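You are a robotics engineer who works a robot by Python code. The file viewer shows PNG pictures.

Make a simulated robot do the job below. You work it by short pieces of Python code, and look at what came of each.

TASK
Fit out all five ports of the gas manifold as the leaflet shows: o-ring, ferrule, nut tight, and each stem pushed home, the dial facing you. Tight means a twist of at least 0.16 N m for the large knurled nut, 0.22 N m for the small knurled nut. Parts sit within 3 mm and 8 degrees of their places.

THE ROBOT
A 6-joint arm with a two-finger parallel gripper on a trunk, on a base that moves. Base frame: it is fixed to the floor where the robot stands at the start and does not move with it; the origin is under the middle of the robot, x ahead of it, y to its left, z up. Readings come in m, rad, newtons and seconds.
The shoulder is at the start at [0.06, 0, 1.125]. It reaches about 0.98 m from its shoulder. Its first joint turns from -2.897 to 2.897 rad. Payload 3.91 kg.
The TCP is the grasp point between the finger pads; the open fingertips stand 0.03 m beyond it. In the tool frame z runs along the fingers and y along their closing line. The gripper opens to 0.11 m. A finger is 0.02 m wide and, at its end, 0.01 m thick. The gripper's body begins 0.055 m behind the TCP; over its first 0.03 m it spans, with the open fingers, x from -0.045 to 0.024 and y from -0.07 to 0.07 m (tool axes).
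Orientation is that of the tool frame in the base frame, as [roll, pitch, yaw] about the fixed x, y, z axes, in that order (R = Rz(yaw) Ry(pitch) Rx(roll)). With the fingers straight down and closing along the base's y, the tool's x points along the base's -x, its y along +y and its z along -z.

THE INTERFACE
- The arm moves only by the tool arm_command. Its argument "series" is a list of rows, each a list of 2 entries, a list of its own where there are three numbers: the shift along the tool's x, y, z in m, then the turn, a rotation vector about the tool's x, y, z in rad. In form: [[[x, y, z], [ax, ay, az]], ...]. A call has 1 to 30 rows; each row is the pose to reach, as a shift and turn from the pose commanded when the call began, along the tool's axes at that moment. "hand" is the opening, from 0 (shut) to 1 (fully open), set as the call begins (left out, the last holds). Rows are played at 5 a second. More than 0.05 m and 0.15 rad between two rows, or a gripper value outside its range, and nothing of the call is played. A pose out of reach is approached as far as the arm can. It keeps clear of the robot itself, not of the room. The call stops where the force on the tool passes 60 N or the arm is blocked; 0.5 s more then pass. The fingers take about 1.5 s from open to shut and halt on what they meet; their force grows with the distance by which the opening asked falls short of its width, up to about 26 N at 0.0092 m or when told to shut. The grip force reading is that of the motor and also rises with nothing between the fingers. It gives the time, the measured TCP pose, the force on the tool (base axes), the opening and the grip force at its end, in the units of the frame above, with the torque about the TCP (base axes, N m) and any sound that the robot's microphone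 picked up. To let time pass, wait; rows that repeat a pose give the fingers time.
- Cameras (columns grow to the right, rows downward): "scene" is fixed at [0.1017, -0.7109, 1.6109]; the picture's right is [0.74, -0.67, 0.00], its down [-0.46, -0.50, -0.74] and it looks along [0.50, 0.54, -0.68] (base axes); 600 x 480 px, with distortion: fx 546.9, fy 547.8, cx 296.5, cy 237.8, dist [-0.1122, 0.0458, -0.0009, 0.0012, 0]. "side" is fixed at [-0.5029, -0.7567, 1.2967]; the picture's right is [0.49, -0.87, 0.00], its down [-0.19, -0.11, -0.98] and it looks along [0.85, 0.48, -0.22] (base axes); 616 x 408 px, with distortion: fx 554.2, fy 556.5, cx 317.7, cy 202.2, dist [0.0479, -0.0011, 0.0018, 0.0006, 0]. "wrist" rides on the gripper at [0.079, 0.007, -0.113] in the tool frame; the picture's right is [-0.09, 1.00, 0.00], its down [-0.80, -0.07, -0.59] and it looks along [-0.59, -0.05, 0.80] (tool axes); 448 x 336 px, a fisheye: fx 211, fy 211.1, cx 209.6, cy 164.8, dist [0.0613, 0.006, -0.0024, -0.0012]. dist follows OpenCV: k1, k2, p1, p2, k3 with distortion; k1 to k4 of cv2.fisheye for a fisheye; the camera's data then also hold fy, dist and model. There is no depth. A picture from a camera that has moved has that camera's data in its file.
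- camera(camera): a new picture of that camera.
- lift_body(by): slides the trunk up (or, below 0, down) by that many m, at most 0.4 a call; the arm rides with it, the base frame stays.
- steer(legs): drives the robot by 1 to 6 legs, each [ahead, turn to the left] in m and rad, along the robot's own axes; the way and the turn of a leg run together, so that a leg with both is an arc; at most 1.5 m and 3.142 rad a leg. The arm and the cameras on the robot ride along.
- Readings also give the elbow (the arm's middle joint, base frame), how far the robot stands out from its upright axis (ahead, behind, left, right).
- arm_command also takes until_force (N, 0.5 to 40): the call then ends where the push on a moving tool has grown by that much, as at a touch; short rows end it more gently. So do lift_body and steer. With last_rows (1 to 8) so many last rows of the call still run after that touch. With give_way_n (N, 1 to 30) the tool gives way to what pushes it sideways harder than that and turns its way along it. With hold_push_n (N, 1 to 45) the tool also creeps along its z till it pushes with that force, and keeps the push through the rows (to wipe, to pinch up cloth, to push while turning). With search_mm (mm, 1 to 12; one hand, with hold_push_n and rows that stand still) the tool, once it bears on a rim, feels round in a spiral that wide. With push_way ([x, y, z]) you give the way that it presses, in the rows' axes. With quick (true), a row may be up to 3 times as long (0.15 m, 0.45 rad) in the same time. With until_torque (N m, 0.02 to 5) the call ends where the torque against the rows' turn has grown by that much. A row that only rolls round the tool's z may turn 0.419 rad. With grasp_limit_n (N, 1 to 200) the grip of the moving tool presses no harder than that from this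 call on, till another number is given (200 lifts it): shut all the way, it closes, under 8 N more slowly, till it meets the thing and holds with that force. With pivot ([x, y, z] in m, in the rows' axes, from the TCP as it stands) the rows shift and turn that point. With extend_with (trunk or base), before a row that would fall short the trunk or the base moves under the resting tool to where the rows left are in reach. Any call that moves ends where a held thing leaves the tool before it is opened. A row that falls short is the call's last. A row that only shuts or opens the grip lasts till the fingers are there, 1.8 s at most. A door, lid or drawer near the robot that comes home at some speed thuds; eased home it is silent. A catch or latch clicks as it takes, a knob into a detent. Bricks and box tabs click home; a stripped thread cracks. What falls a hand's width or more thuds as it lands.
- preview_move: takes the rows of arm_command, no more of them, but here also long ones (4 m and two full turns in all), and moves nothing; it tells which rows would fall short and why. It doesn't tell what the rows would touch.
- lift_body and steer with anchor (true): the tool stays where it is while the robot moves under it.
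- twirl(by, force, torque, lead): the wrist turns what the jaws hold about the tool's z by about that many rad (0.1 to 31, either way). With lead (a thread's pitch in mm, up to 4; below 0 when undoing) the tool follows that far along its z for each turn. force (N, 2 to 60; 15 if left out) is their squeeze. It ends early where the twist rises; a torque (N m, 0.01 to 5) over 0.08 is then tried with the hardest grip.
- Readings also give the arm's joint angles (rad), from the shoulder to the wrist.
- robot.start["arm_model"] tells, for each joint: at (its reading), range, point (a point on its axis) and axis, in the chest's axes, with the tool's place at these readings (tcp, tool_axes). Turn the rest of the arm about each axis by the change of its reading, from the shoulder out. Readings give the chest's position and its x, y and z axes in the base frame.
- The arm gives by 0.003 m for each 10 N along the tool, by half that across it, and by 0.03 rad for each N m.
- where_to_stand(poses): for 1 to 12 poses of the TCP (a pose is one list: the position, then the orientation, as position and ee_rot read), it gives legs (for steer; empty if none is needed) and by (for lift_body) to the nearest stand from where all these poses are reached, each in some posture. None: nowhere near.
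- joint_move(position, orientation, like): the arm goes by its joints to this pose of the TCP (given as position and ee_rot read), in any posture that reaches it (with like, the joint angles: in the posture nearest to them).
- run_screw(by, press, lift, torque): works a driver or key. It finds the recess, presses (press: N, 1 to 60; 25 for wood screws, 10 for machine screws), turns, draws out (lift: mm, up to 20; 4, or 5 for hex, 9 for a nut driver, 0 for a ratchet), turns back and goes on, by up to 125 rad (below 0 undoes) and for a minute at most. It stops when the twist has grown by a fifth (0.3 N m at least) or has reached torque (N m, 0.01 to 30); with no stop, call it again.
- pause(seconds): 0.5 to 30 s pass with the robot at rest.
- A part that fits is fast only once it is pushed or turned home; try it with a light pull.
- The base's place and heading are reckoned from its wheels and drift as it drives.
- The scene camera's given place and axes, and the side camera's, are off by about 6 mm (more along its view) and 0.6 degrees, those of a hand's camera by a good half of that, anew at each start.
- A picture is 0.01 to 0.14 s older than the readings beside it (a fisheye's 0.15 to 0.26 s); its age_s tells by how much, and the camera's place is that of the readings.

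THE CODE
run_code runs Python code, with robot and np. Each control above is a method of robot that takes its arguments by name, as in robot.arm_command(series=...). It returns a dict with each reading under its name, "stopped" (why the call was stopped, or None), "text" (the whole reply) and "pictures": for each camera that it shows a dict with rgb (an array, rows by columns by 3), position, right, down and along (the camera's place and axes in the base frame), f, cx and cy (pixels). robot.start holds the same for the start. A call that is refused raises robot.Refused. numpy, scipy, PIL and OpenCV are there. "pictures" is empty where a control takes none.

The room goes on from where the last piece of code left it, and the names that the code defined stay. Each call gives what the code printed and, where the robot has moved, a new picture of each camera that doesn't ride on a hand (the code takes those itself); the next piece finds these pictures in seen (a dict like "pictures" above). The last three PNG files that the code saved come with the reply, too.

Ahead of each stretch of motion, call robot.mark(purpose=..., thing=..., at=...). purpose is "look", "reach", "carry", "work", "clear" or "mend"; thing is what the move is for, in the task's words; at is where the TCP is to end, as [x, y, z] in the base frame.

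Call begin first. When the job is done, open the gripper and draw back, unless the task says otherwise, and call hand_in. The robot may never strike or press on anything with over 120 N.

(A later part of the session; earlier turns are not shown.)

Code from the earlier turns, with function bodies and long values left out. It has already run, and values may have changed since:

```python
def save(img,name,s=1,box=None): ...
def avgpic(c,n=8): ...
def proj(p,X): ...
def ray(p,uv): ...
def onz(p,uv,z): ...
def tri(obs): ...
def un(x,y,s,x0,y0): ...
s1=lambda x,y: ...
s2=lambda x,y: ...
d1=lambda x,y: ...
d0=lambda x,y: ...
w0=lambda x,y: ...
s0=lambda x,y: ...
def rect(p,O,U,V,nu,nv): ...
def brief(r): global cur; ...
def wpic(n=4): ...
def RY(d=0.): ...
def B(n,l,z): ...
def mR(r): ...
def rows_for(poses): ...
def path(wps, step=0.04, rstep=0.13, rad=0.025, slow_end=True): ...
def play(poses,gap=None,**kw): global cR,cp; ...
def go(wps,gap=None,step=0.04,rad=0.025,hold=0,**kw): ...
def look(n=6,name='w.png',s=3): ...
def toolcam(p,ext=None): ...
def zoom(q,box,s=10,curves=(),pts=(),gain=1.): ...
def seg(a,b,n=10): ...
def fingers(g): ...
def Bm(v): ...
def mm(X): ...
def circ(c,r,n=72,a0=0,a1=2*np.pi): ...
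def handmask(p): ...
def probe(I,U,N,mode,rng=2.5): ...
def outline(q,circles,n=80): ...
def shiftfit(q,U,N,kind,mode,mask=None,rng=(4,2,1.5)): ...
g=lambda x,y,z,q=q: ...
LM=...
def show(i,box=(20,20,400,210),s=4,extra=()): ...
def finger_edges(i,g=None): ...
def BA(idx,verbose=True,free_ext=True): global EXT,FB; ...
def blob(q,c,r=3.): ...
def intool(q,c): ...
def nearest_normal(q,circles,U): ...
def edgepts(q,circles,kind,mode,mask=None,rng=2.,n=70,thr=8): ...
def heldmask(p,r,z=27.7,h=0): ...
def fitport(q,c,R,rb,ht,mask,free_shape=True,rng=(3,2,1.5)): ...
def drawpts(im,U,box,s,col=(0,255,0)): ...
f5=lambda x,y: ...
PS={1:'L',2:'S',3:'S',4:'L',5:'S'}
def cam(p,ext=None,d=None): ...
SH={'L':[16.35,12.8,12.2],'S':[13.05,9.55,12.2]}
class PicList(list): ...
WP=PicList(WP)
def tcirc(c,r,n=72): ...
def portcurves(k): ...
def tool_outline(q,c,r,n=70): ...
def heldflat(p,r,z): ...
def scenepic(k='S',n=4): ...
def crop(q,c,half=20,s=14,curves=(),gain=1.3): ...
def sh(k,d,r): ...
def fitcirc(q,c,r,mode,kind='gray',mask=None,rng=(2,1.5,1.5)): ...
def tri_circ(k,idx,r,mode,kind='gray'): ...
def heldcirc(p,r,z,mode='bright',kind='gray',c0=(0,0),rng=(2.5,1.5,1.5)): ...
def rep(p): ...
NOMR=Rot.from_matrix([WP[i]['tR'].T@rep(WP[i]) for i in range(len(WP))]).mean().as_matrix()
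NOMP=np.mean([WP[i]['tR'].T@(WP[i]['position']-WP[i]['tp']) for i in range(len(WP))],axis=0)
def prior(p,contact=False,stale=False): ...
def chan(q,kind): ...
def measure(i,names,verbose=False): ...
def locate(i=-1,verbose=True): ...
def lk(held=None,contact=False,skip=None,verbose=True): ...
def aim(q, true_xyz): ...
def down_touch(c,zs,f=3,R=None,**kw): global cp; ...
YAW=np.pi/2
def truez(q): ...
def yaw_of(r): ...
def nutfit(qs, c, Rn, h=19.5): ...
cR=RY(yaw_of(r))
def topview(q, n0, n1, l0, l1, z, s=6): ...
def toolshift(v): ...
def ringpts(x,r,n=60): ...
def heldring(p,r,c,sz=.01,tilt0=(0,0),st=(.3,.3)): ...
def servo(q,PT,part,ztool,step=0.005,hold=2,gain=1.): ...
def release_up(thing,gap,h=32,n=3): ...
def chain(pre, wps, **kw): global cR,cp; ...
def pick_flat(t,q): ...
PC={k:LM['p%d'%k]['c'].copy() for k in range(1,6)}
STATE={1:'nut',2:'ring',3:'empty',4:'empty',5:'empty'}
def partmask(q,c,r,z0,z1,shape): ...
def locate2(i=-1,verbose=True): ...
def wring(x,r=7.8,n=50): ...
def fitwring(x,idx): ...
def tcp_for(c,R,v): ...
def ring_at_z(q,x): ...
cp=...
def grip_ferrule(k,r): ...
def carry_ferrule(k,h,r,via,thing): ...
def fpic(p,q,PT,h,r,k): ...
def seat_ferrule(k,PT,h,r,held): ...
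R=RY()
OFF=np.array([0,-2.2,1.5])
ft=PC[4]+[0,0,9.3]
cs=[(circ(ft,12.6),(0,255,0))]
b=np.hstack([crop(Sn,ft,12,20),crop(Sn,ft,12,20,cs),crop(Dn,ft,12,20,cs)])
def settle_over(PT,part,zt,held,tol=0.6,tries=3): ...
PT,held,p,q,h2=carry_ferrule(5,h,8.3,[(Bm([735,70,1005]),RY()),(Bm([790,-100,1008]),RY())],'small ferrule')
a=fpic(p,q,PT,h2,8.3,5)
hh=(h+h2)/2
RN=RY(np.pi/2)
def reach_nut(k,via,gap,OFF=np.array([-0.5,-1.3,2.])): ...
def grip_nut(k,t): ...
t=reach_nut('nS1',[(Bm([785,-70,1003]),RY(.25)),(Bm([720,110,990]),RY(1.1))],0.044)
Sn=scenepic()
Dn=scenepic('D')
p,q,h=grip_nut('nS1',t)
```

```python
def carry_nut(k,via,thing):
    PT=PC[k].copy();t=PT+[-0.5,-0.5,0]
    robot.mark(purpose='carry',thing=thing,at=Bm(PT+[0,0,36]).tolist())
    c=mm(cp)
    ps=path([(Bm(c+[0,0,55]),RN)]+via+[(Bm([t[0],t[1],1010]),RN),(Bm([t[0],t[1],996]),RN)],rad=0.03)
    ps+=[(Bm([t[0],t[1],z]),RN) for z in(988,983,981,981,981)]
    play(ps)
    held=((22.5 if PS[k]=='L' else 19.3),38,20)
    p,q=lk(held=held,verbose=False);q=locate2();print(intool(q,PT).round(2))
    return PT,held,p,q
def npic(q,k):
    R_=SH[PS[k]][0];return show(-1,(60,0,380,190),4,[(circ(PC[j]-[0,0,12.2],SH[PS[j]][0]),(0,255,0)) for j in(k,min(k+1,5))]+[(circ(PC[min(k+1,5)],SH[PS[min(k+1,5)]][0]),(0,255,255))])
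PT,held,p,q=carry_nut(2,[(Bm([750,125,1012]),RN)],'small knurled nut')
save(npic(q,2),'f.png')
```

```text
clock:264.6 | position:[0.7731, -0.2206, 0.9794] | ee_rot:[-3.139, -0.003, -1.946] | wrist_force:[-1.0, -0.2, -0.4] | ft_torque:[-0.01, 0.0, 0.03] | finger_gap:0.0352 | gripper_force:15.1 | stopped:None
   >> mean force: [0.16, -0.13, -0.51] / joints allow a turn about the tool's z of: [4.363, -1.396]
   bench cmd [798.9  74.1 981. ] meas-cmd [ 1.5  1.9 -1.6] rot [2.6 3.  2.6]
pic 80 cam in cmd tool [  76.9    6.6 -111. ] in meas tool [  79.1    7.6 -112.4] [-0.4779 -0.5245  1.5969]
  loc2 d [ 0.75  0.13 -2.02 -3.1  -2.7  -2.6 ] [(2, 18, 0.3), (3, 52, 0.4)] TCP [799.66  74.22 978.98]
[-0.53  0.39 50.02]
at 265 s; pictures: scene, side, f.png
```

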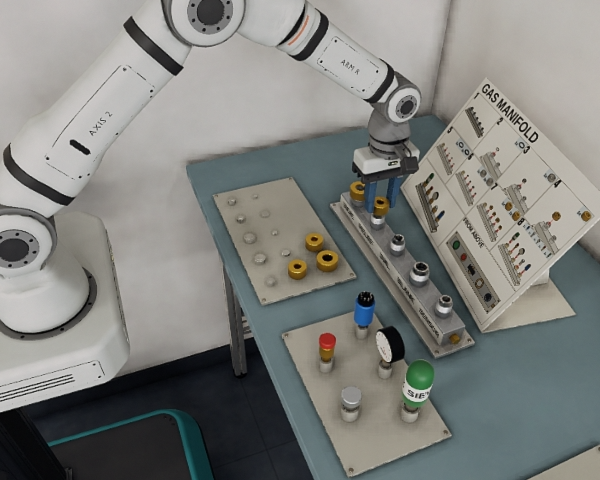

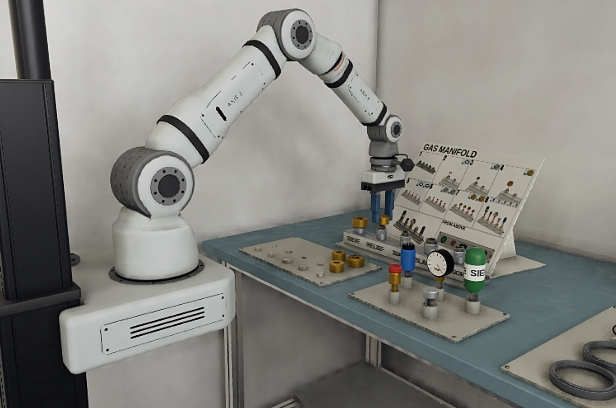

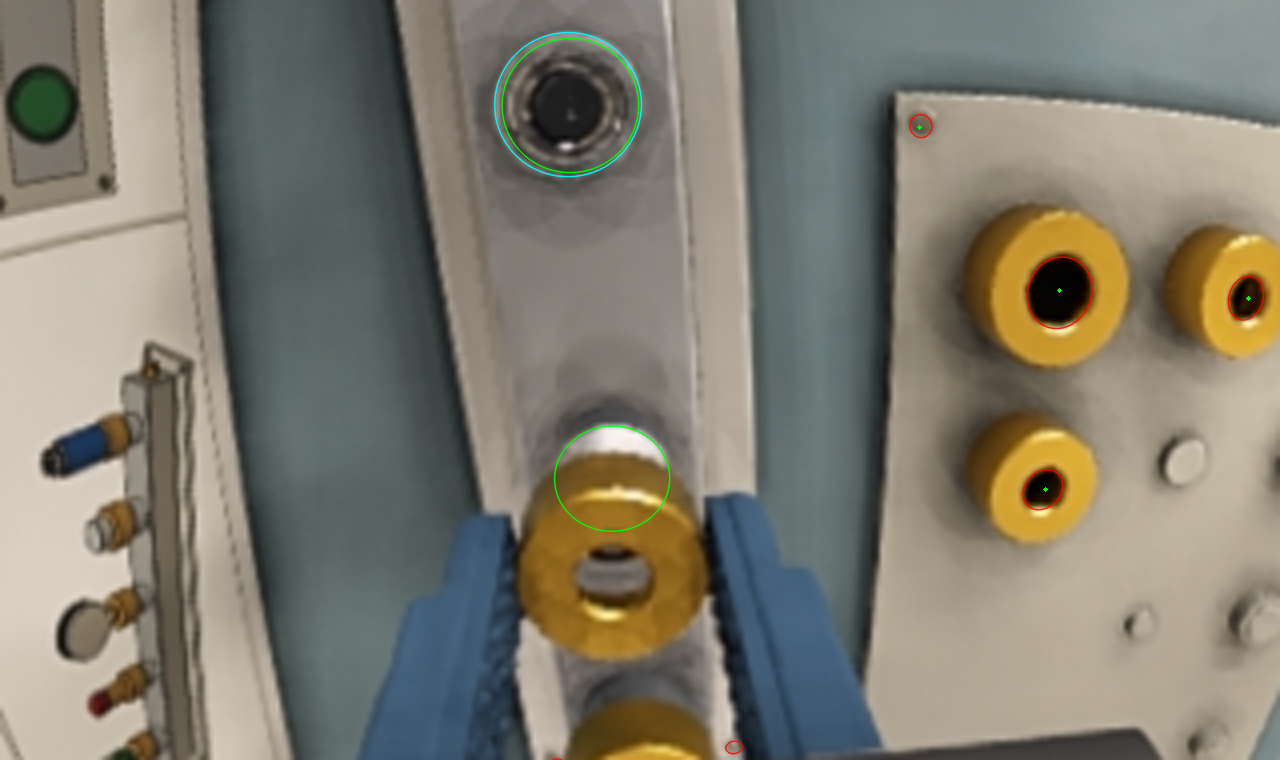

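```python
def camtcp():
    pc=robot.camera(camera='wrist')['pictures']['wrist'];return mm(pc['position']-rep(pc)@NOMR.T@NOMP)
def unwrap(a,ref): return a+2*np.pi*np.round((ref-a)/(2*np.pi))
def turn_to(d1,rate=0.4,ease=True,**kw):
    # pure roll from the present yaw YAW to d1
    global YAW,cp,cR
    xy=mm(cp)[:2];span=d1-YAW;n=int(np.ceil(abs(span)/rate+(1 if ease else 0)))
    w=np.ones(n)
    if ease and n>2: w[0]=w[-1]=.5
    ds=YAW+span*np.cumsum(w)/w.sum();pre=[(cp.copy(),cR.copy())]*kw.pop('wait',0)
    r=play(pre+[(cp.copy(),RY(d)) for d in ds]+[(cp.copy(),RY(d1))]*kw.pop('hold',0),**kw)
    if r['stopped']:
        import re
        m=re.search(r'row (\d+)',r['stopped']);j=int(m.group(1))-1-len(pre) if m else len(ds)-1
        YAW=unwrap(yaw_of(r),ds[int(np.clip(j,0,len(ds)-1))])
    else: YAW=d1
    cR=RY(YAW)
    if r['stopped'] or 'hold_push_n' in kw: cp=Bm([*xy,(mm(r['position'])[2]+camtcp()[2])/2])
    print('   yaw',round(YAW,2),'z',round(mm(cp)[2],1));return r
def start_nut(k,PT,held,h,q,dend):
    global YAW
    v=intool(q,PT);c=toolshift(.8*(v[:2]-h[:2]));D_=v[2]-(h[2]+17.6)
    r=down_touch(c,[z for z in(2.5,5,7.5,10,12) if z<D_-3.5]+list(np.arange(D_-3,D_+4,.9)),3);assert r['stopped']
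    p,q=lk(held=held,contact=True,verbose=False);v=intool(q,PT);print('on thread: rim in tool',v.round(2),'hole over rim',round(v[2]-h[2],1))
    assert v[2]-h[2]<19.3
    robot.mark(purpose='work',thing=('large' if PS[k]=='L' else 'small')+' knurled nut',at=Bm(PT+[0,0,31]).tolist())
    YAW=np.pi/2;z0=mm(cp)[2];r=turn_to(dend,0.38,hold_push_n=4,until_torque=0.12);return r,z0
r,z0=start_nut(2,PT,held,h*[.5,0,1],q,-2.7);TURN=np.pi/2-YAW
Dn=scenepic('D');Sn=scenepic();print(nutfit([Sn,Dn],PT+[0,0,17],17.6))
save(np.hstack([crop(Sn,PT+[0,0,8],18,18),crop(Dn,PT+[0,0,8],18,18)]),'f.png')
```

```text
clock:267.5 | position:[0.7711, -0.2198, 0.9628] | ee_rot:[-3.139, -0.003, -1.946] | wrist_force:[-0.2, 0.1, -0.5] | ft_torque:[0.02, 0.04, 0.03] | finger_gap:0.0352 | gripper_force:15.4 | stopped:None
   >> joints allow a turn about the tool's z of: [4.363, -1.396]
   bench cmd [798.6  74.2 963.9] meas-cmd [-0.4  1.7 -1.1] rot [2.6 3.  2.6]
Traceback (most recent call last):
  File "code74", line 29, in <module>
    r,z0=start_nut(2,PT,held,h*[.5,0,1],q,-2.7);TURN=np.pi/2-YAW
         ~~~~~~~~~^^^^^^^^^^^^^^^^^^^^^^^^^^^^^
  File "code74", line 24, in start_nut
    r=down_touch(c,[z for z in(2.5,5,7.5,10,12) if z<D_-3.5]+list(np.arange(D_-3,D_+4,.9)),3);assert r['stopped']
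                                                                                                     ~^^^^^^^^^^^
AssertionError
at 267 s; pictures: scene, side
```

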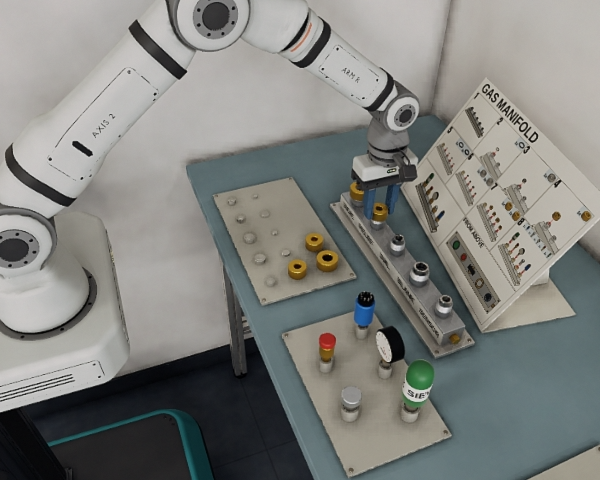

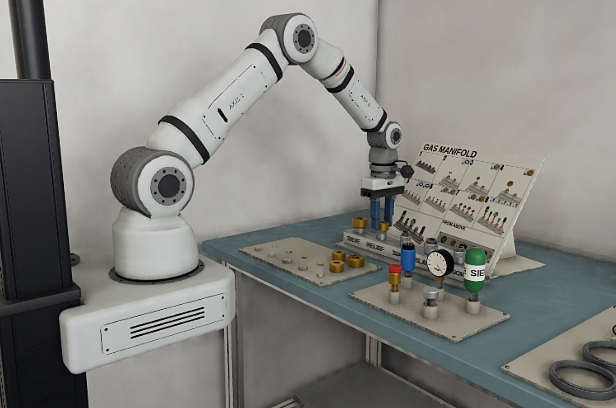

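```python
p,q=lk(held=held,verbose=True);print(intool(q,PT).round(2),heldcirc(p,6.4,18,'up','R'))
r=down_touch(mm(cp),np.arange(1,9)*.7,3)
p,q=lk(held=held,contact=True);print(intool(q,PT).round(2),heldcirc(p,6.4,18,'up','R'))
Dn=scenepic('D');Sn=scenepic()
save(np.hstack([crop(q,PT,40,8),crop(Dn,PT+[0,0,8],20,16)]),'f.png')
```

```text
pic 81 cam in cmd tool [  75.5    6.7 -112.1] in meas tool [  77.6    5.8 -113. ] [-0.4777 -0.5231  1.5993]
 pic 81 d [ 0.7   1.36 -0.97 -4.14 -2.05 -2.14] prior [ 0.   1.5 -0.5 -4.1 -1.5 -2.1] ['nS3', 'nS2', 'nL2'] cost 5.8 TCP [799.3  75.6 962.9]
[ 0.86 -0.05 33.95] (array([-0.58,  0.07, 18.  ]), np.float64(0.38), np.float64(0.11))
clock:268.6 | position:[0.7717, -0.2199, 0.9622] | ee_rot:[3.139, -0.003, -1.943] | wrist_force:[-1.6, 1.8, 0.3] | ft_torque:[0.02, 0.04, -0.02] | finger_gap:0.0348 | gripper_force:15.3 | stopped:stopped in row 3: the force on the tool changed by as much as was asked; the commanded pose now lies on the row's line, as far along as the tool got
   >> joints allow a turn about the tool's z of: [4.363, -1.396] / stopped in row 3: the force on the tool changed by as much as was asked; the commanded pose now lies on the row's line, as far along as the tool got
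   (cmd pose now unknown: resync)
   bench cmd [798.8  76.1 962.2] meas-cmd [0. 0. 0.] rot [-2.6  3.  -0.4]
   touch; cmd [798.6  74.2 962.1]
pic 82 cam in cmd tool [  75.5    6.9 -112.5] in meas tool [  77.7    7.4 -112.1] [-0.4779 -0.5228  1.5985]
 pic 82 d [ 0.78  1.71 -1.34 -4.22  0.48 -0.02] prior [ 0.2  2.3  0.  -4.1  1.1 -0.2] ['nS3', 'nS2', 'nL2'] cost 6.3 TCP [799.38  75.94 960.79]
[ 1.21 -0.04 31.84] (array([-0.53,  0.05, 18.  ]), np.float64(0.39), np.float64(0.2))
at 269 s; pictures: scene, side, f.png
```

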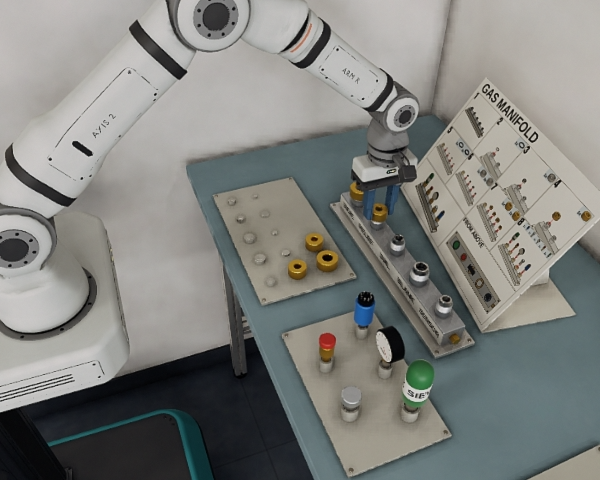

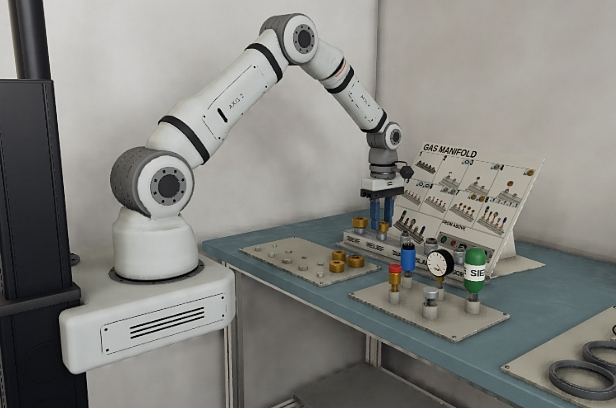

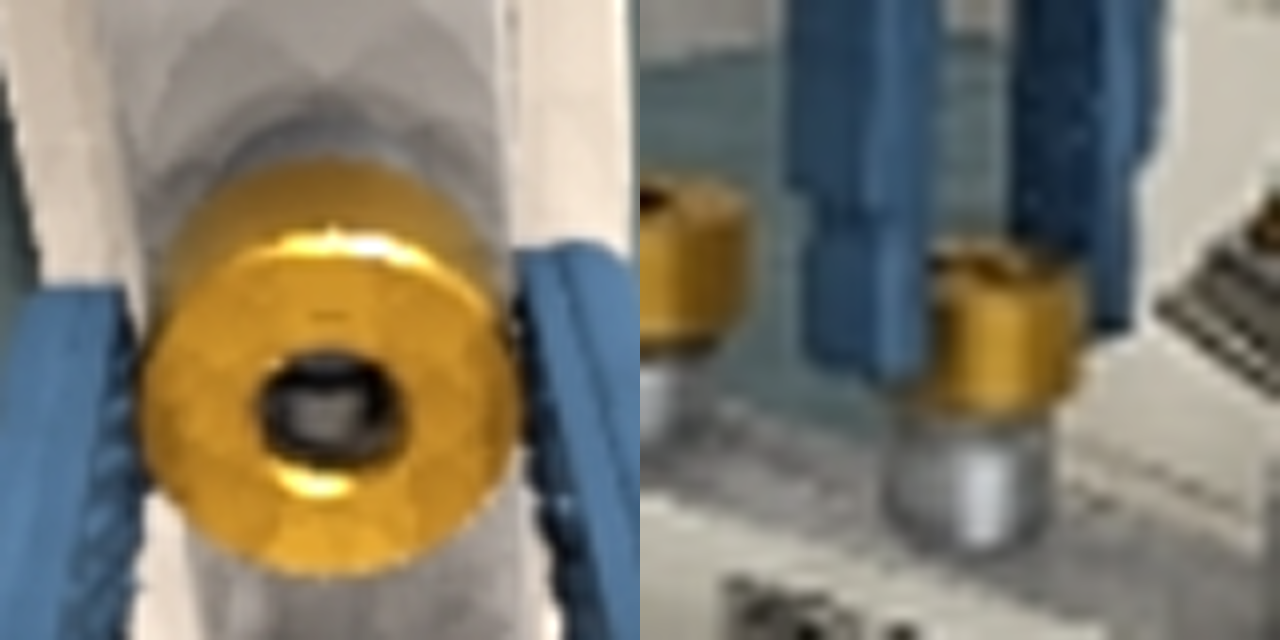

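```python
robot.mark(purpose='work',thing='small knurled nut',at=Bm(PT+[0,0,31]).tolist())
cp=Bm(mm(cp)+[0,-0.8,0]*np.array([0,0,0]))
YAW=np.pi/2;z0=mm(cp)[2];r=turn_to(-2.7,0.33,hold_push_n=4,until_torque=0.12,hold=1);TURN=np.pi/2-YAW
Dn=scenepic('D');Sn=scenepic();print(nutfit([Sn,Dn],PT+[0,0,14],17.6),nutfit([Sn,Dn],PC[1]+[0,0,14],20.7))
save(np.hstack([crop(Sn,PT+[0,0,8],18,18),crop(Dn,PT+[0,0,8],18,18)]),'f.png')
```

```text
clock:271.8 | position:[0.7712, -0.2203, 0.9595] | ee_rot:[3.139, 0.001, 0.066] | wrist_force:[-3.0, 0.3, 3.2] | ft_torque:[0.13, 0.11, 0.04] | finger_gap:0.0348 | gripper_force:15.7 | stopped:None
   >> joints allow a turn about the tool's z of: [0.175, -5.76]
   (cmd pose now unknown: resync)
   bench cmd [798.5  75.6 959.5] meas-cmd [0. 0. 0.] rot [-2.6 -1.   3. ]
   yaw -2.7 z 959.9
[(array([-0.02540901, -0.70524103, -0.35313463]), np.float64(0.0893122162459806), np.float64(0.6)), (array([ 0.63405117, -0.83097667, -0.04620321]), np.float64(0.019514690471406963), np.float64(0.7125))] [(array([ 0.38870734,  0.61393477, -0.14974042]), np.float64(0.021493143694874393), np.float64(0.6)), (array([ 0.74632643, -0.05389107, -0.06720082]), np.float64(0.10541657208688034), np.float64(1.0))]
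at 272 s; pictures: scene, side, f.png
```

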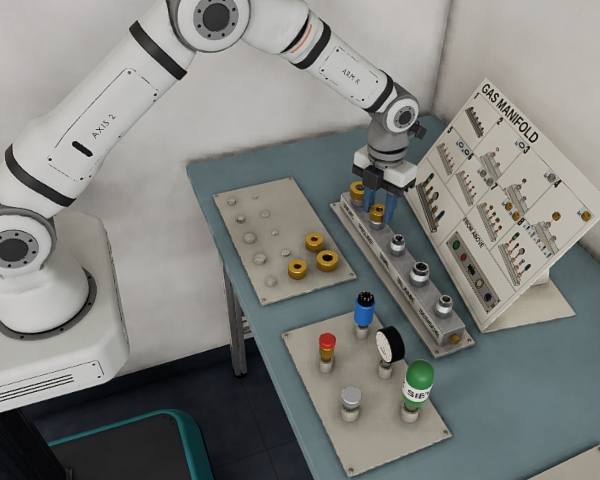

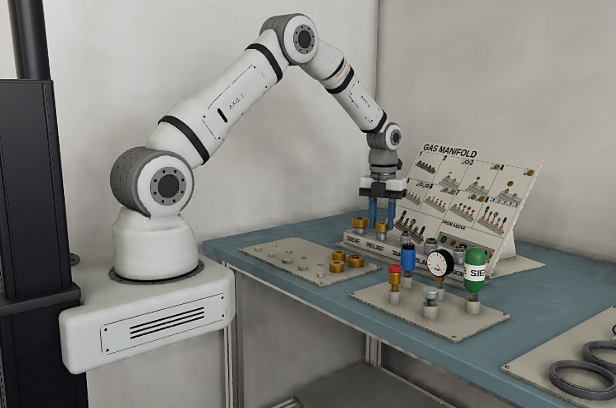

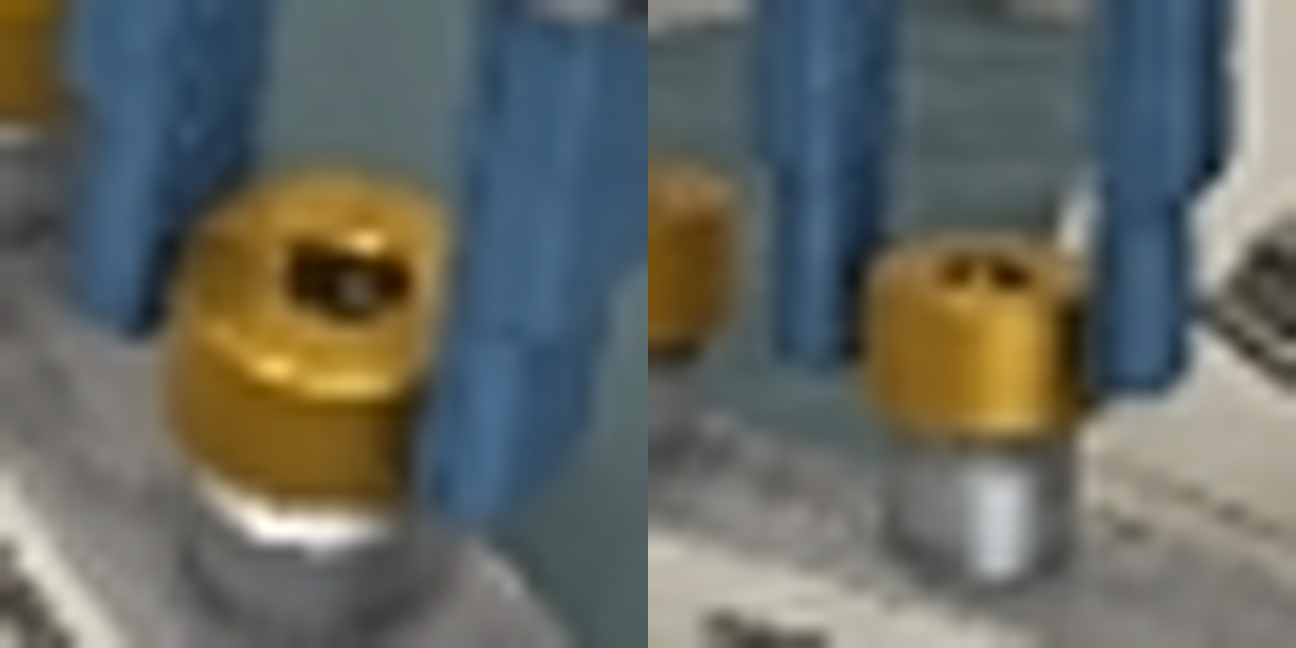

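```python
def nut_dz(k):
    # height over the finished nut of port 1, from the fixed cameras (mm)
    Dn=scenepic('D',2);Sn=scenepic('S',2);Rn=20.7 if PS[k]=='L' else 17.6;out=[]
    for q_,ref in((Sn,0.6),(Dn,-0.06)):
        c=PC[k]+[0,0,14];f=nutfit([q_],c,Rn)[0]
        if f is None: out.append(None);continue
        sc=(proj(q_,Bm(c+[0,0,1]))-proj(q_,Bm(c)))[0,1];out.append(round((f[0][1]-ref)/sc,2))
    return out,Sn,Dn
def regrip(k,dback,force,lift=0.8):
    global cp
    g=0.0495 if PS[k]=='L' else 0.043
    turn_to(dback,0.41,wait=2,gap=g)
    play([(Bm(mm(cp)+[0,0,lift]),cR)],gap=0.0,grasp_limit_n=force)
regrip(2,2.7,10)
y0=YAW;r=turn_to(-2.7,0.3,hold_push_n=2,until_torque=0.1,hold=1);TURN+=y0-YAW
o,Sn,Dn=nut_dz(2);print('turned',TURN,'over end height',o)
save(np.hstack([crop(Sn,PT+[0,0,8],18,18),crop(Dn,PT+[0,0,8],18,18)]),'f.png')
```

```text
clock:276.3 | position:[0.7722, -0.2203, 0.9587] | ee_rot:[3.138, -0.006, -0.813] | wrist_force:[-0.4, 0.0, -0.4] | ft_torque:[0.03, 0.01, 0.04] | finger_gap:0.0431 | gripper_force:0.0 | stopped:None
   >> joints allow a turn about the tool's z of: [5.585, -0.349]
   bench cmd [798.6  74.2 959.9] meas-cmd [ 0.8  1.7 -1.2] rot [-3.6  6.  -1.2]
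   yaw 2.7 z 959.9
clock:277.4 | position:[0.7711, -0.2203, 0.9597] | ee_rot:[3.138, -0.006, -0.819] | wrist_force:[-1.5, 0.3, 0.6] | ft_torque:[0.0, -0.02, 0.05] | finger_gap:0.0347 | gripper_force:10.3 | stopped:None
   >> joints allow a turn about the tool's z of: [5.585, -0.349]
   bench cmd [798.6  74.2 960.7] meas-cmd [-0.2  1.3 -1. ] rot [-3.6  6.   4.8]
clock:281.9 | position:[0.772, -0.2207, 0.9596] | ee_rot:[3.137, 0.007, 0.062] | wrist_force:[-1.9, -2.3, 0.8] | ft_torque:[-0.01, 0.1, 0.02] | finger_gap:0.0345 | gripper_force:9.9 | stopped:None
   >> joints allow a turn about the tool's z of: [0.175, -5.76]
   (cmd pose now unknown: resync)
   bench cmd [799.4  75.5 959.6] meas-cmd [0. 0. 0.] rot [-4.6 -7.   7. ]
   yaw -2.7 z 960.0
turned 9.670796326794896 over end height [np.float64(2.1), np.float64(0.69)]
at 282 s; pictures: scene, side, f.png
```

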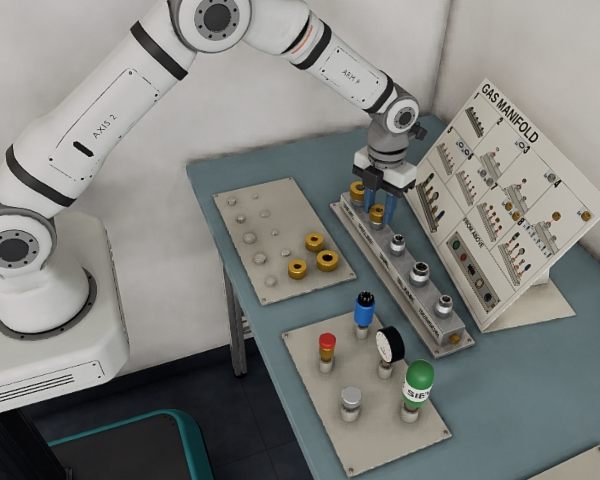

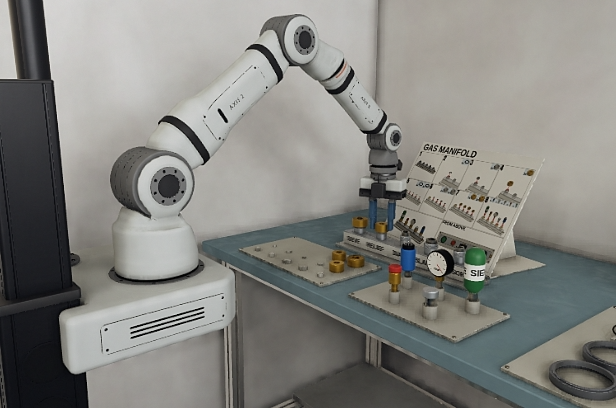

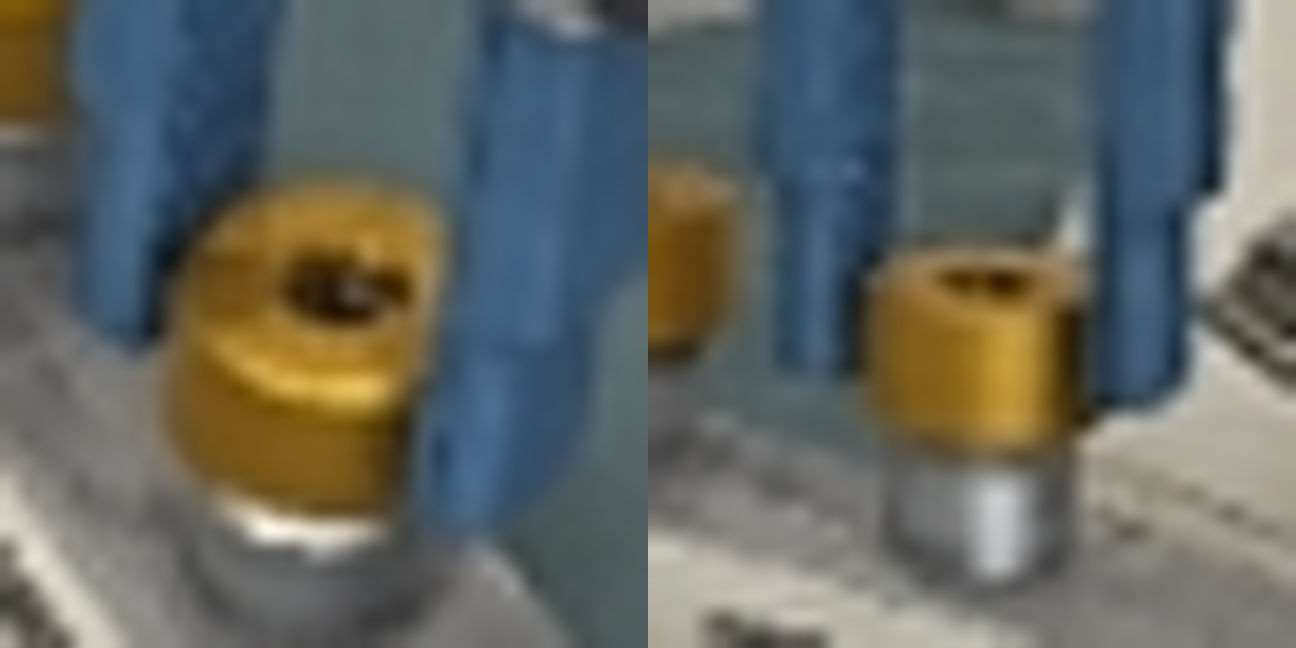

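```python
regrip(2,2.7,10)
y0=YAW;r=turn_to(-2.7,0.2,hold_push_n=2,until_torque=0.1,hold=1);TURN+=y0-YAW
o,Sn,Dn=nut_dz(2);print('turned',TURN,'over end height',o)
save(np.hstack([crop(Sn,PT+[0,0,8],18,18),crop(Dn,PT+[0,0,8],18,18)]),'f.png')
```

```text
clock:285.9 | position:[0.7715, -0.2216, 0.9575] | ee_rot:[3.141, -0.002, -0.815] | wrist_force:[-1.2, 0.1, 0.0] | ft_torque:[-0.01, -0.02, 0.02] | finger_gap:0.0432 | gripper_force:0.0 | stopped:None
   >> joints allow a turn about the tool's z of: [5.585, -0.349]
   bench cmd [798.6  74.2 960. ] meas-cmd [ 0.6  0.2 -2.5] rot [-0.6  2.   0.8]
   yaw 2.7 z 960.0
clock:286.9 | position:[0.7724, -0.2203, 0.96] | ee_rot:[-3.142, 0.0, -0.817] | wrist_force:[-1.2, -0.2, -1.3] | ft_torque:[0.06, -0.08, 0.02] | finger_gap:0.0352 | gripper_force:10.1 | stopped:None
   >> joints allow a turn about the tool's z of: [5.585, -0.349]
   bench cmd [798.6  74.2 960.8] meas-cmd [ 1.   1.8 -0.8] rot [-0.4 -0.   2.8]
clock:292.9 | position:[0.7719, -0.2206, 0.9569] | ee_rot:[3.135, 0.005, 0.066] | wrist_force:[-0.9, -3.0, 4.1] | ft_torque:[0.03, 0.09, 0.03] | finger_gap:0.0351 | gripper_force:10.1 | stopped:None
   >> joints allow a turn about the tool's z of: [0.175, -5.76]
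   (cmd pose now unknown: resync)
   bench cmd [799.2  75.5 956.9] meas-cmd [0. 0. 0.] rot [-6.6 -5.   3. ]
   yaw -2.7 z 957.4
turned 15.070796326794897 over end height [np.float64(0.95), np.float64(-0.76)]
at 293 s; pictures: scene, side, f.png
```

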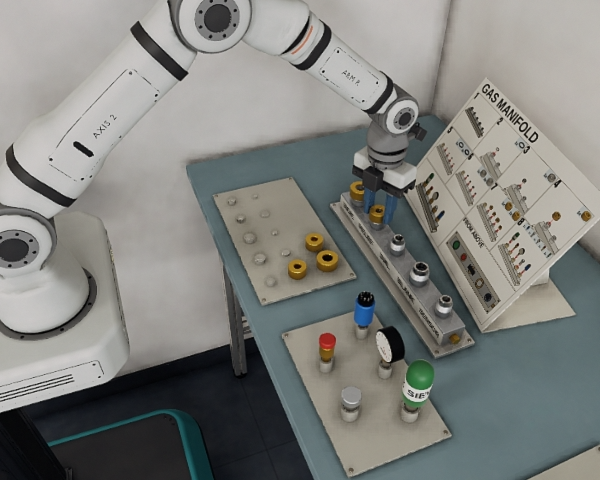

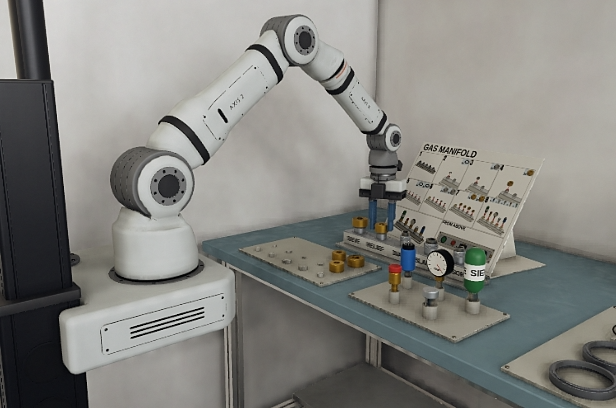

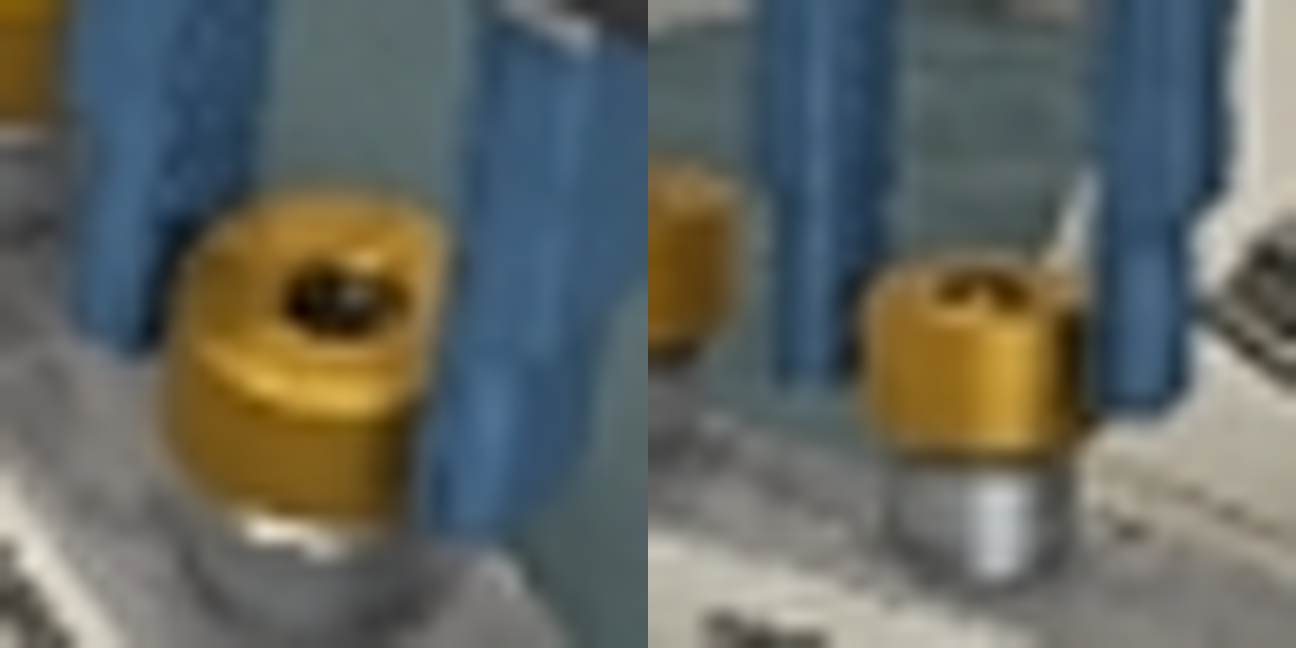

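```python
regrip(2,2.7,10)
y0=YAW;r=turn_to(-2.7,0.2,hold_push_n=2,until_torque=0.1,hold=1);TURN+=y0-YAW
o,Sn,Dn=nut_dz(2);print('turned',TURN,'over end height',o)
save(np.hstack([crop(Sn,PT+[0,0,8],18,18),crop(Dn,PT+[0,0,8],18,18)]),'f.png')
```

```text
clock:297.4 | position:[0.7714, -0.2195, 0.9568] | ee_rot:[3.136, 0.0, -0.817] | wrist_force:[0.2, -0.2, -0.3] | ft_torque:[-0.03, 0.02, -0.02] | finger_gap:0.0431 | gripper_force:0.0 | stopped:None
   >> joints allow a turn about the tool's z of: [5.585, -0.349]
   bench cmd [798.6  74.2 957.4] meas-cmd [-0.2  2.1 -0.6] rot [-5.6 -0.   2.8]
   yaw 2.7 z 957.4
clock:298.9 | position:[0.7719, -0.2198, 0.9565] | ee_rot:[3.136, 0.001, -0.815] | wrist_force:[-1.2, 1.3, -0.6] | ft_torque:[0.0, 0.01, 0.04] | finger_gap:0.0354 | gripper_force:10.1 | stopped:None
   >> joints allow a turn about the tool's z of: [5.585, -0.349]
   bench cmd [798.6  74.2 958.2] meas-cmd [ 0.4  2.  -1.7] rot [-5.6 -1.   0.8]
clock:304.1 | position:[0.7707, -0.2203, 0.9558] | ee_rot:[-3.142, 0.004, 1.57] | wrist_force:[-0.7, 0.0, -0.8] | ft_torque:[0.03, -0.1, -0.06] | finger_gap:0.0342 | gripper_force:10.5 | stopped:stopped in row 22: the torque grew by the amount asked; the commanded pose is now the measured one
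   >> joints allow a turn about the tool's z of: [1.745, -4.189] / stopped in row 22: the torque grew by the amount asked; the commanded pose is now the measured one
   (cmd pose now unknown: resync)
   bench cmd [798.   75.4 955.8] meas-cmd [0. 0. 0.] rot [   -3.3    -2.9 -1501. ]
   yaw -1.2 z 955.7
turned 18.969793426550726 over end height [np.float64(0.04), None]
at 304 s; pictures: scene, side, f.png
```

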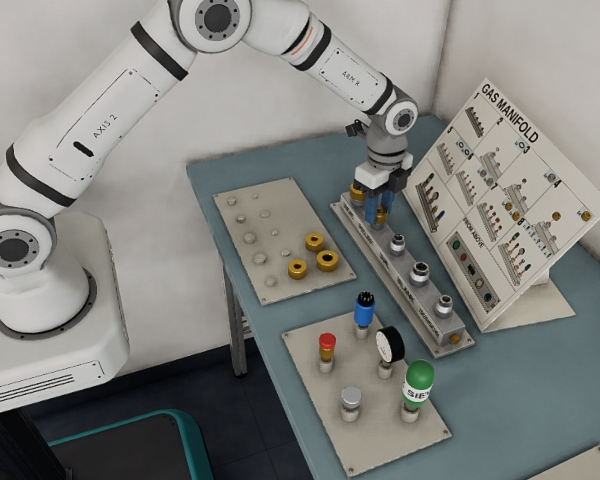

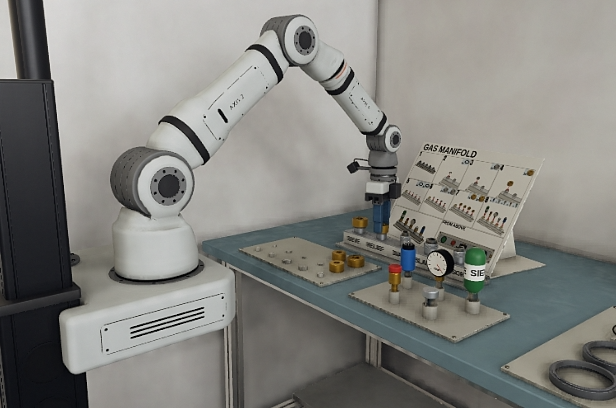

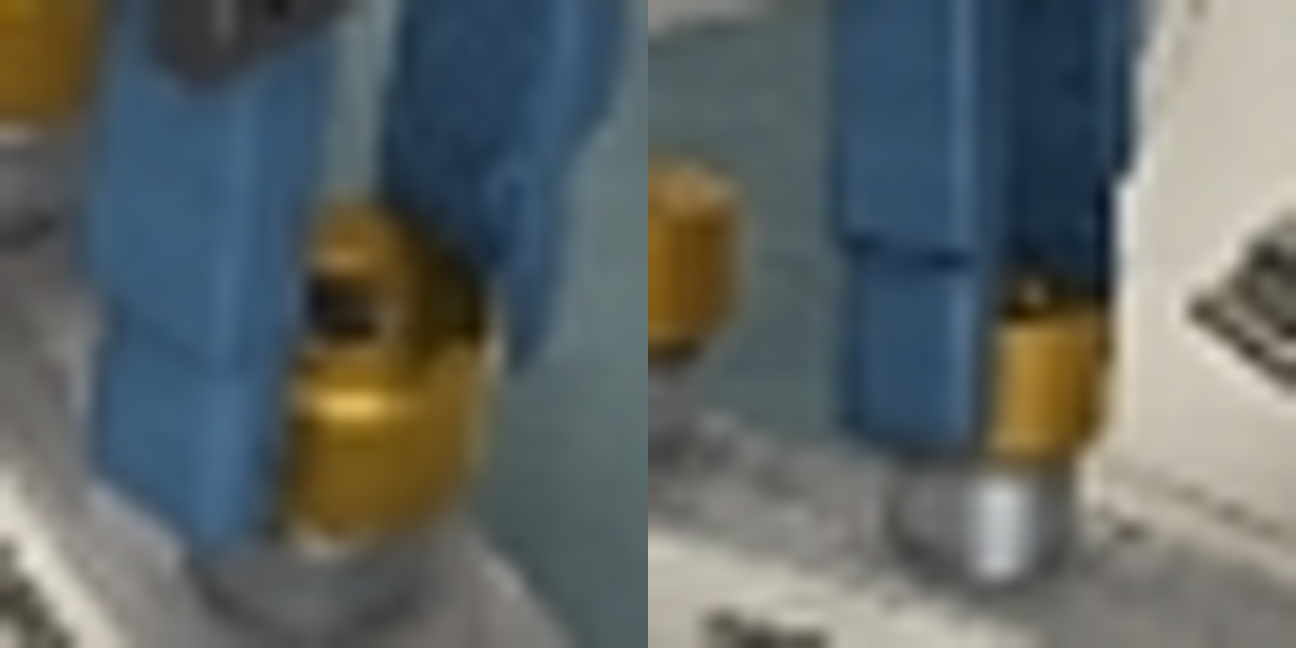

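```python
cp=Bm((mm(cur['position'])+camtcp())/2)
play([(cp,cR)]*2,gap=0.0,grasp_limit_n=200);tz0=cur['ft_torque'][2]
y0=YAW;r=turn_to(YAW-0.84,0.03,ease=False,until_torque=0.31);print('final turn',y0-YAW)
```

```text
clock:304.7 | position:[0.7707, -0.2203, 0.9557] | ee_rot:[-3.142, 0.004, 1.57] | wrist_force:[-0.4, -0.8, 0.9] | ft_torque:[-0.07, -0.35, 0.04] | finger_gap:0.0341 | gripper_force:25.2 | stopped:None
   >> mean force: [-0.27, 0.1, 0.88] / joints allow a turn about the tool's z of: [1.745, -4.189]
   bench cmd [797.8  76.1 955.7] meas-cmd [ 0.2 -0.7 -0. ] rot [-0.4 -4.   0. ]
clock:311.8 | position:[0.7729, -0.2191, 0.9553] | ee_rot:[3.137, 0.002, 0.783] | wrist_force:[-0.3, 0.1, 1.7] | ft_torque:[-0.15, -0.06, -0.09] | finger_gap:0.0341 | gripper_force:25.4 | stopped:stopped in row 28: the torque grew by the amount asked; the commanded pose is now the measured one
   >> joints allow a turn about the tool's z of: [0.873, -5.061] / stopped in row 28: the torque grew by the amount asked; the commanded pose is now the measured one
   (cmd pose now unknown: resync)
   bench cmd [799.6  77.3 955.3] meas-cmd [0. 0. 0.] rot [ -4.6  -1.9 -53. ]
   yaw -1.99 z 955.7
final turn 0.7870045806618775
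at 312 s; pictures: scene, side
```

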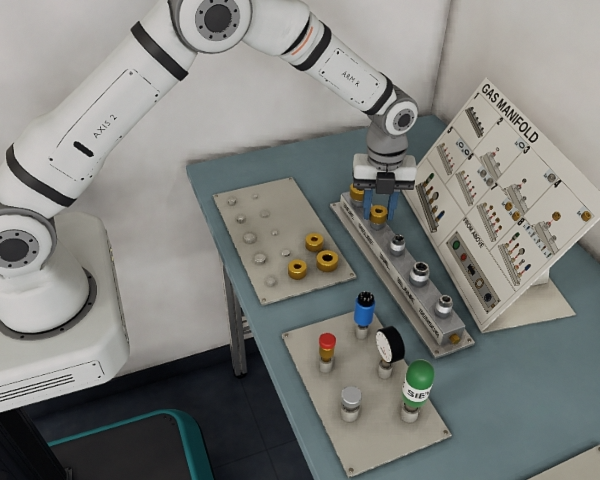

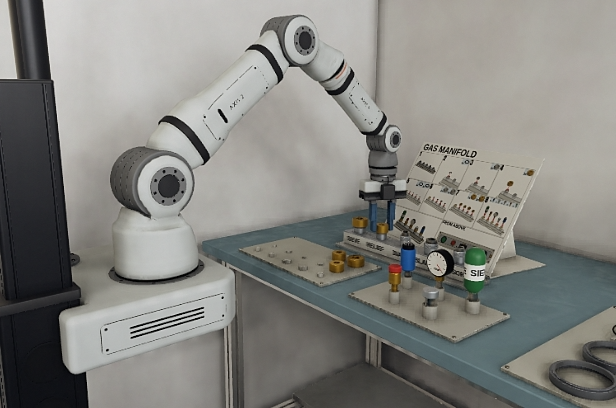

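```python
cp=Bm((mm(cur['position'])+camtcp())/2)
r=turn_to(YAW-0.1,0.025,ease=False)
tz=[r['ft_torque'][2]]+[robot.pause(seconds=0.5)['ft_torque'][2] for i in range(2)];print(tz)
```

```text
clock:312.9 | position:[0.773, -0.2191, 0.9553] | ee_rot:[3.138, 0.004, 0.701] | wrist_force:[-0.1, -0.2, -0.2] | ft_torque:[0.15, 0.17, 0.31] | finger_gap:0.0341 | gripper_force:25.1 | stopped:None
   >> joints allow a turn about the tool's z of: [0.873, -5.061]
   bench cmd [799.1  76.8 955.7] meas-cmd [ 0.6  0.5 -0.4] rot [ -3.6  -4.  -18. ]
   yaw -2.09 z 955.7
[0.31, 0.09, -0.1]
at 314 s; pictures: scene, side
```

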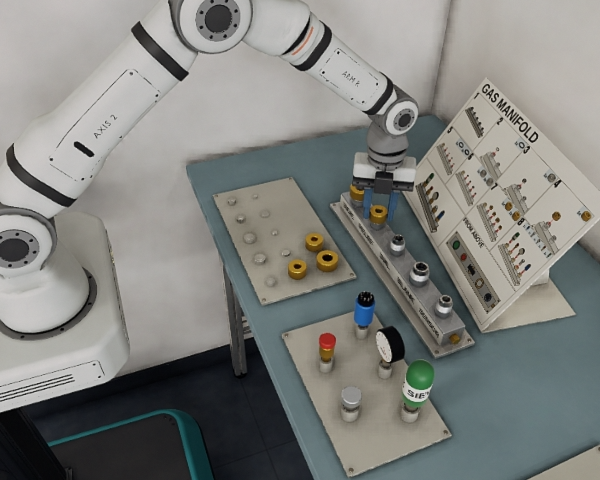

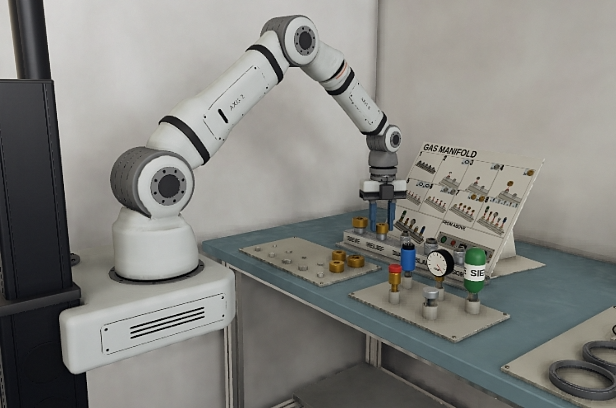

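```python
def leave_and_reach(k,thing_done,gap_done,gap,dgrip,mid):
    global YAW
    c=mm(cp);robot.mark(purpose='clear',thing=thing_done,at=Bm(c+[0,0,45]).tolist())
    y0=YAW
    play([(cp.copy(),cR.copy())]*3+[(Bm(c+[0,0,z]),RY(y0+a)) for z,a in((5,.05),(20,.19),(38,.33))],gap=gap_done)
    y0+=.33;t=LM[k]['c'].copy();t[2]=883.85;OFF=np.array([0,-1.8,1.5])
    robot.mark(purpose='reach',thing=('large' if 'L' in k else 'small')+' knurled nut',at=Bm([t[0],t[1],903]).tolist())
    ps=path([(Bm(mid),RY(y0+(dgrip-y0)*.45)),(Bm([t[0],t[1],975]+OFF),RY(y0+(dgrip-y0)*.9)),(Bm([t[0],t[1],930]+OFF),RY(dgrip))],rad=0.04,rstep=0.142)
    play(ps+[ps[-1]]*2,gap=gap);YAW=dgrip;return t
STATE[2]='nut'
t=leave_and_reach('nS2','small knurled nut',0.044,0.044,0.9,[745,85,1005])
print(nut_dz(2)[0])
p,q,h=grip_nut('nS2',t)
save(zoom(toolcam(p),np.array([163,100,263,175]),10,[(tcirc(h,6.4),(0,255,0))],gain=1.3),'f.png')
```

```text
clock:316.8 | position:[0.7727, -0.2197, 0.9917] | ee_rot:[3.136, 0.005, 1.014] | wrist_force:[0.6, -0.5, 0.1] | ft_torque:[-0.01, 0.02, 0.02] | finger_gap:0.0442 | gripper_force:0.0 | stopped:None
   >> joints allow a turn about the tool's z of: [1.047, -4.712]
   bench cmd [799.1  76.8 993.7] meas-cmd [ 0.5 -0.2 -2. ] rot [-5.6 -5.  -1. ]
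clock:321.5 | position:[0.6639, -0.1556, 0.9293] | ee_rot:[-3.141, 0.001, -2.611] | wrist_force:[-0.5, 0.0, -0.9] | ft_torque:[0.03, 0.01, 0.0] | finger_gap:0.0442 | gripper_force:0.2 | stopped:None
   >> mean force: [0.18, -0.19, -0.44] / joints allow a turn about the tool's z of: [3.665, -2.094]
   bench cmd [675.8  97.7 931.5] meas-cmd [-0.9 -0.9 -2.2] rot [ 0.6 -1.  -3.2]
[np.float64(-0.2), np.float64(-1.77)]
pic 83 cam in cmd tool [  79.2    7.7 -110.3] in meas tool [  77.8    7.8 -112.6] [-0.4832 -0.5248  1.5942]
 pic 83 d [-0.62 -1.41 -2.35  0.12 -0.34  3.39] prior [-0.6 -0.2 -1.3  0.2 -0.4  3.1] ['sc4', 'nS3', 'nS2', 'nL2'] cost 9.5 TCP [675.22  96.29 929.15]
[-2.9   1.51 45.3 ] (array([675.86372185,  99.49010019, 883.85      ]), np.float64(6.45), np.float64(0.2), np.float64(1.0))
clock:323.0 | position:[0.6649, -0.1539, 0.9026] | ee_rot:[-3.141, 0.0, -2.613] | wrist_force:[0.1, -0.9, 0.1] | ft_torque:[0.01, -0.03, -0.03] | finger_gap:0.0442 | gripper_force:0.0 | stopped:None
   >> mean force: [-0.44, 0.67, 0.23] / joints allow a turn about the tool's z of: [3.665, -2.269]
   bench cmd [676.4 100.6 905. ] meas-cmd [-1.1 -1.9 -2.4] rot [ 0.6 -0.  -1.2]
pic 84 cam in cmd tool [  79.5    7.5 -110.9] in meas tool [  77.4    7.8 -113.3] [-0.4816 -0.5273  1.5936]
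before grip [-0.63  0.74 19.61] [-0.64  0.77 19.61]
clock:324.6 | position:[0.6658, -0.1548, 0.9029] | ee_rot:[-3.141, 0.0, -2.613] | wrist_force:[-0.1, -0.2, 0.5] | ft_torque:[-0.02, -0.02, -0.01] | finger_gap:0.0349 | gripper_force:15.7 | stopped:None
   >> mean force: [-0.07, 0.12, 0.48] / joints allow a turn about the tool's z of: [3.665, -2.269]
   bench cmd [676.4 100.6 905. ] meas-cmd [ 0.  -2.4 -2.1] rot [ 0.6 -0.  -1.2]
pic 85 cam in cmd tool [  80.5    6.7 -110.4] in meas tool [  78.6    8.2 -112.5] [-0.4809 -0.527   1.5939]
nut in tool [-1.25  1.52 19.39] (array([-0.48, -0.06, 19.39]), np.float64(0.01), np.float64(0.2))
at 325 s; pictures: scene, side, f.png
```

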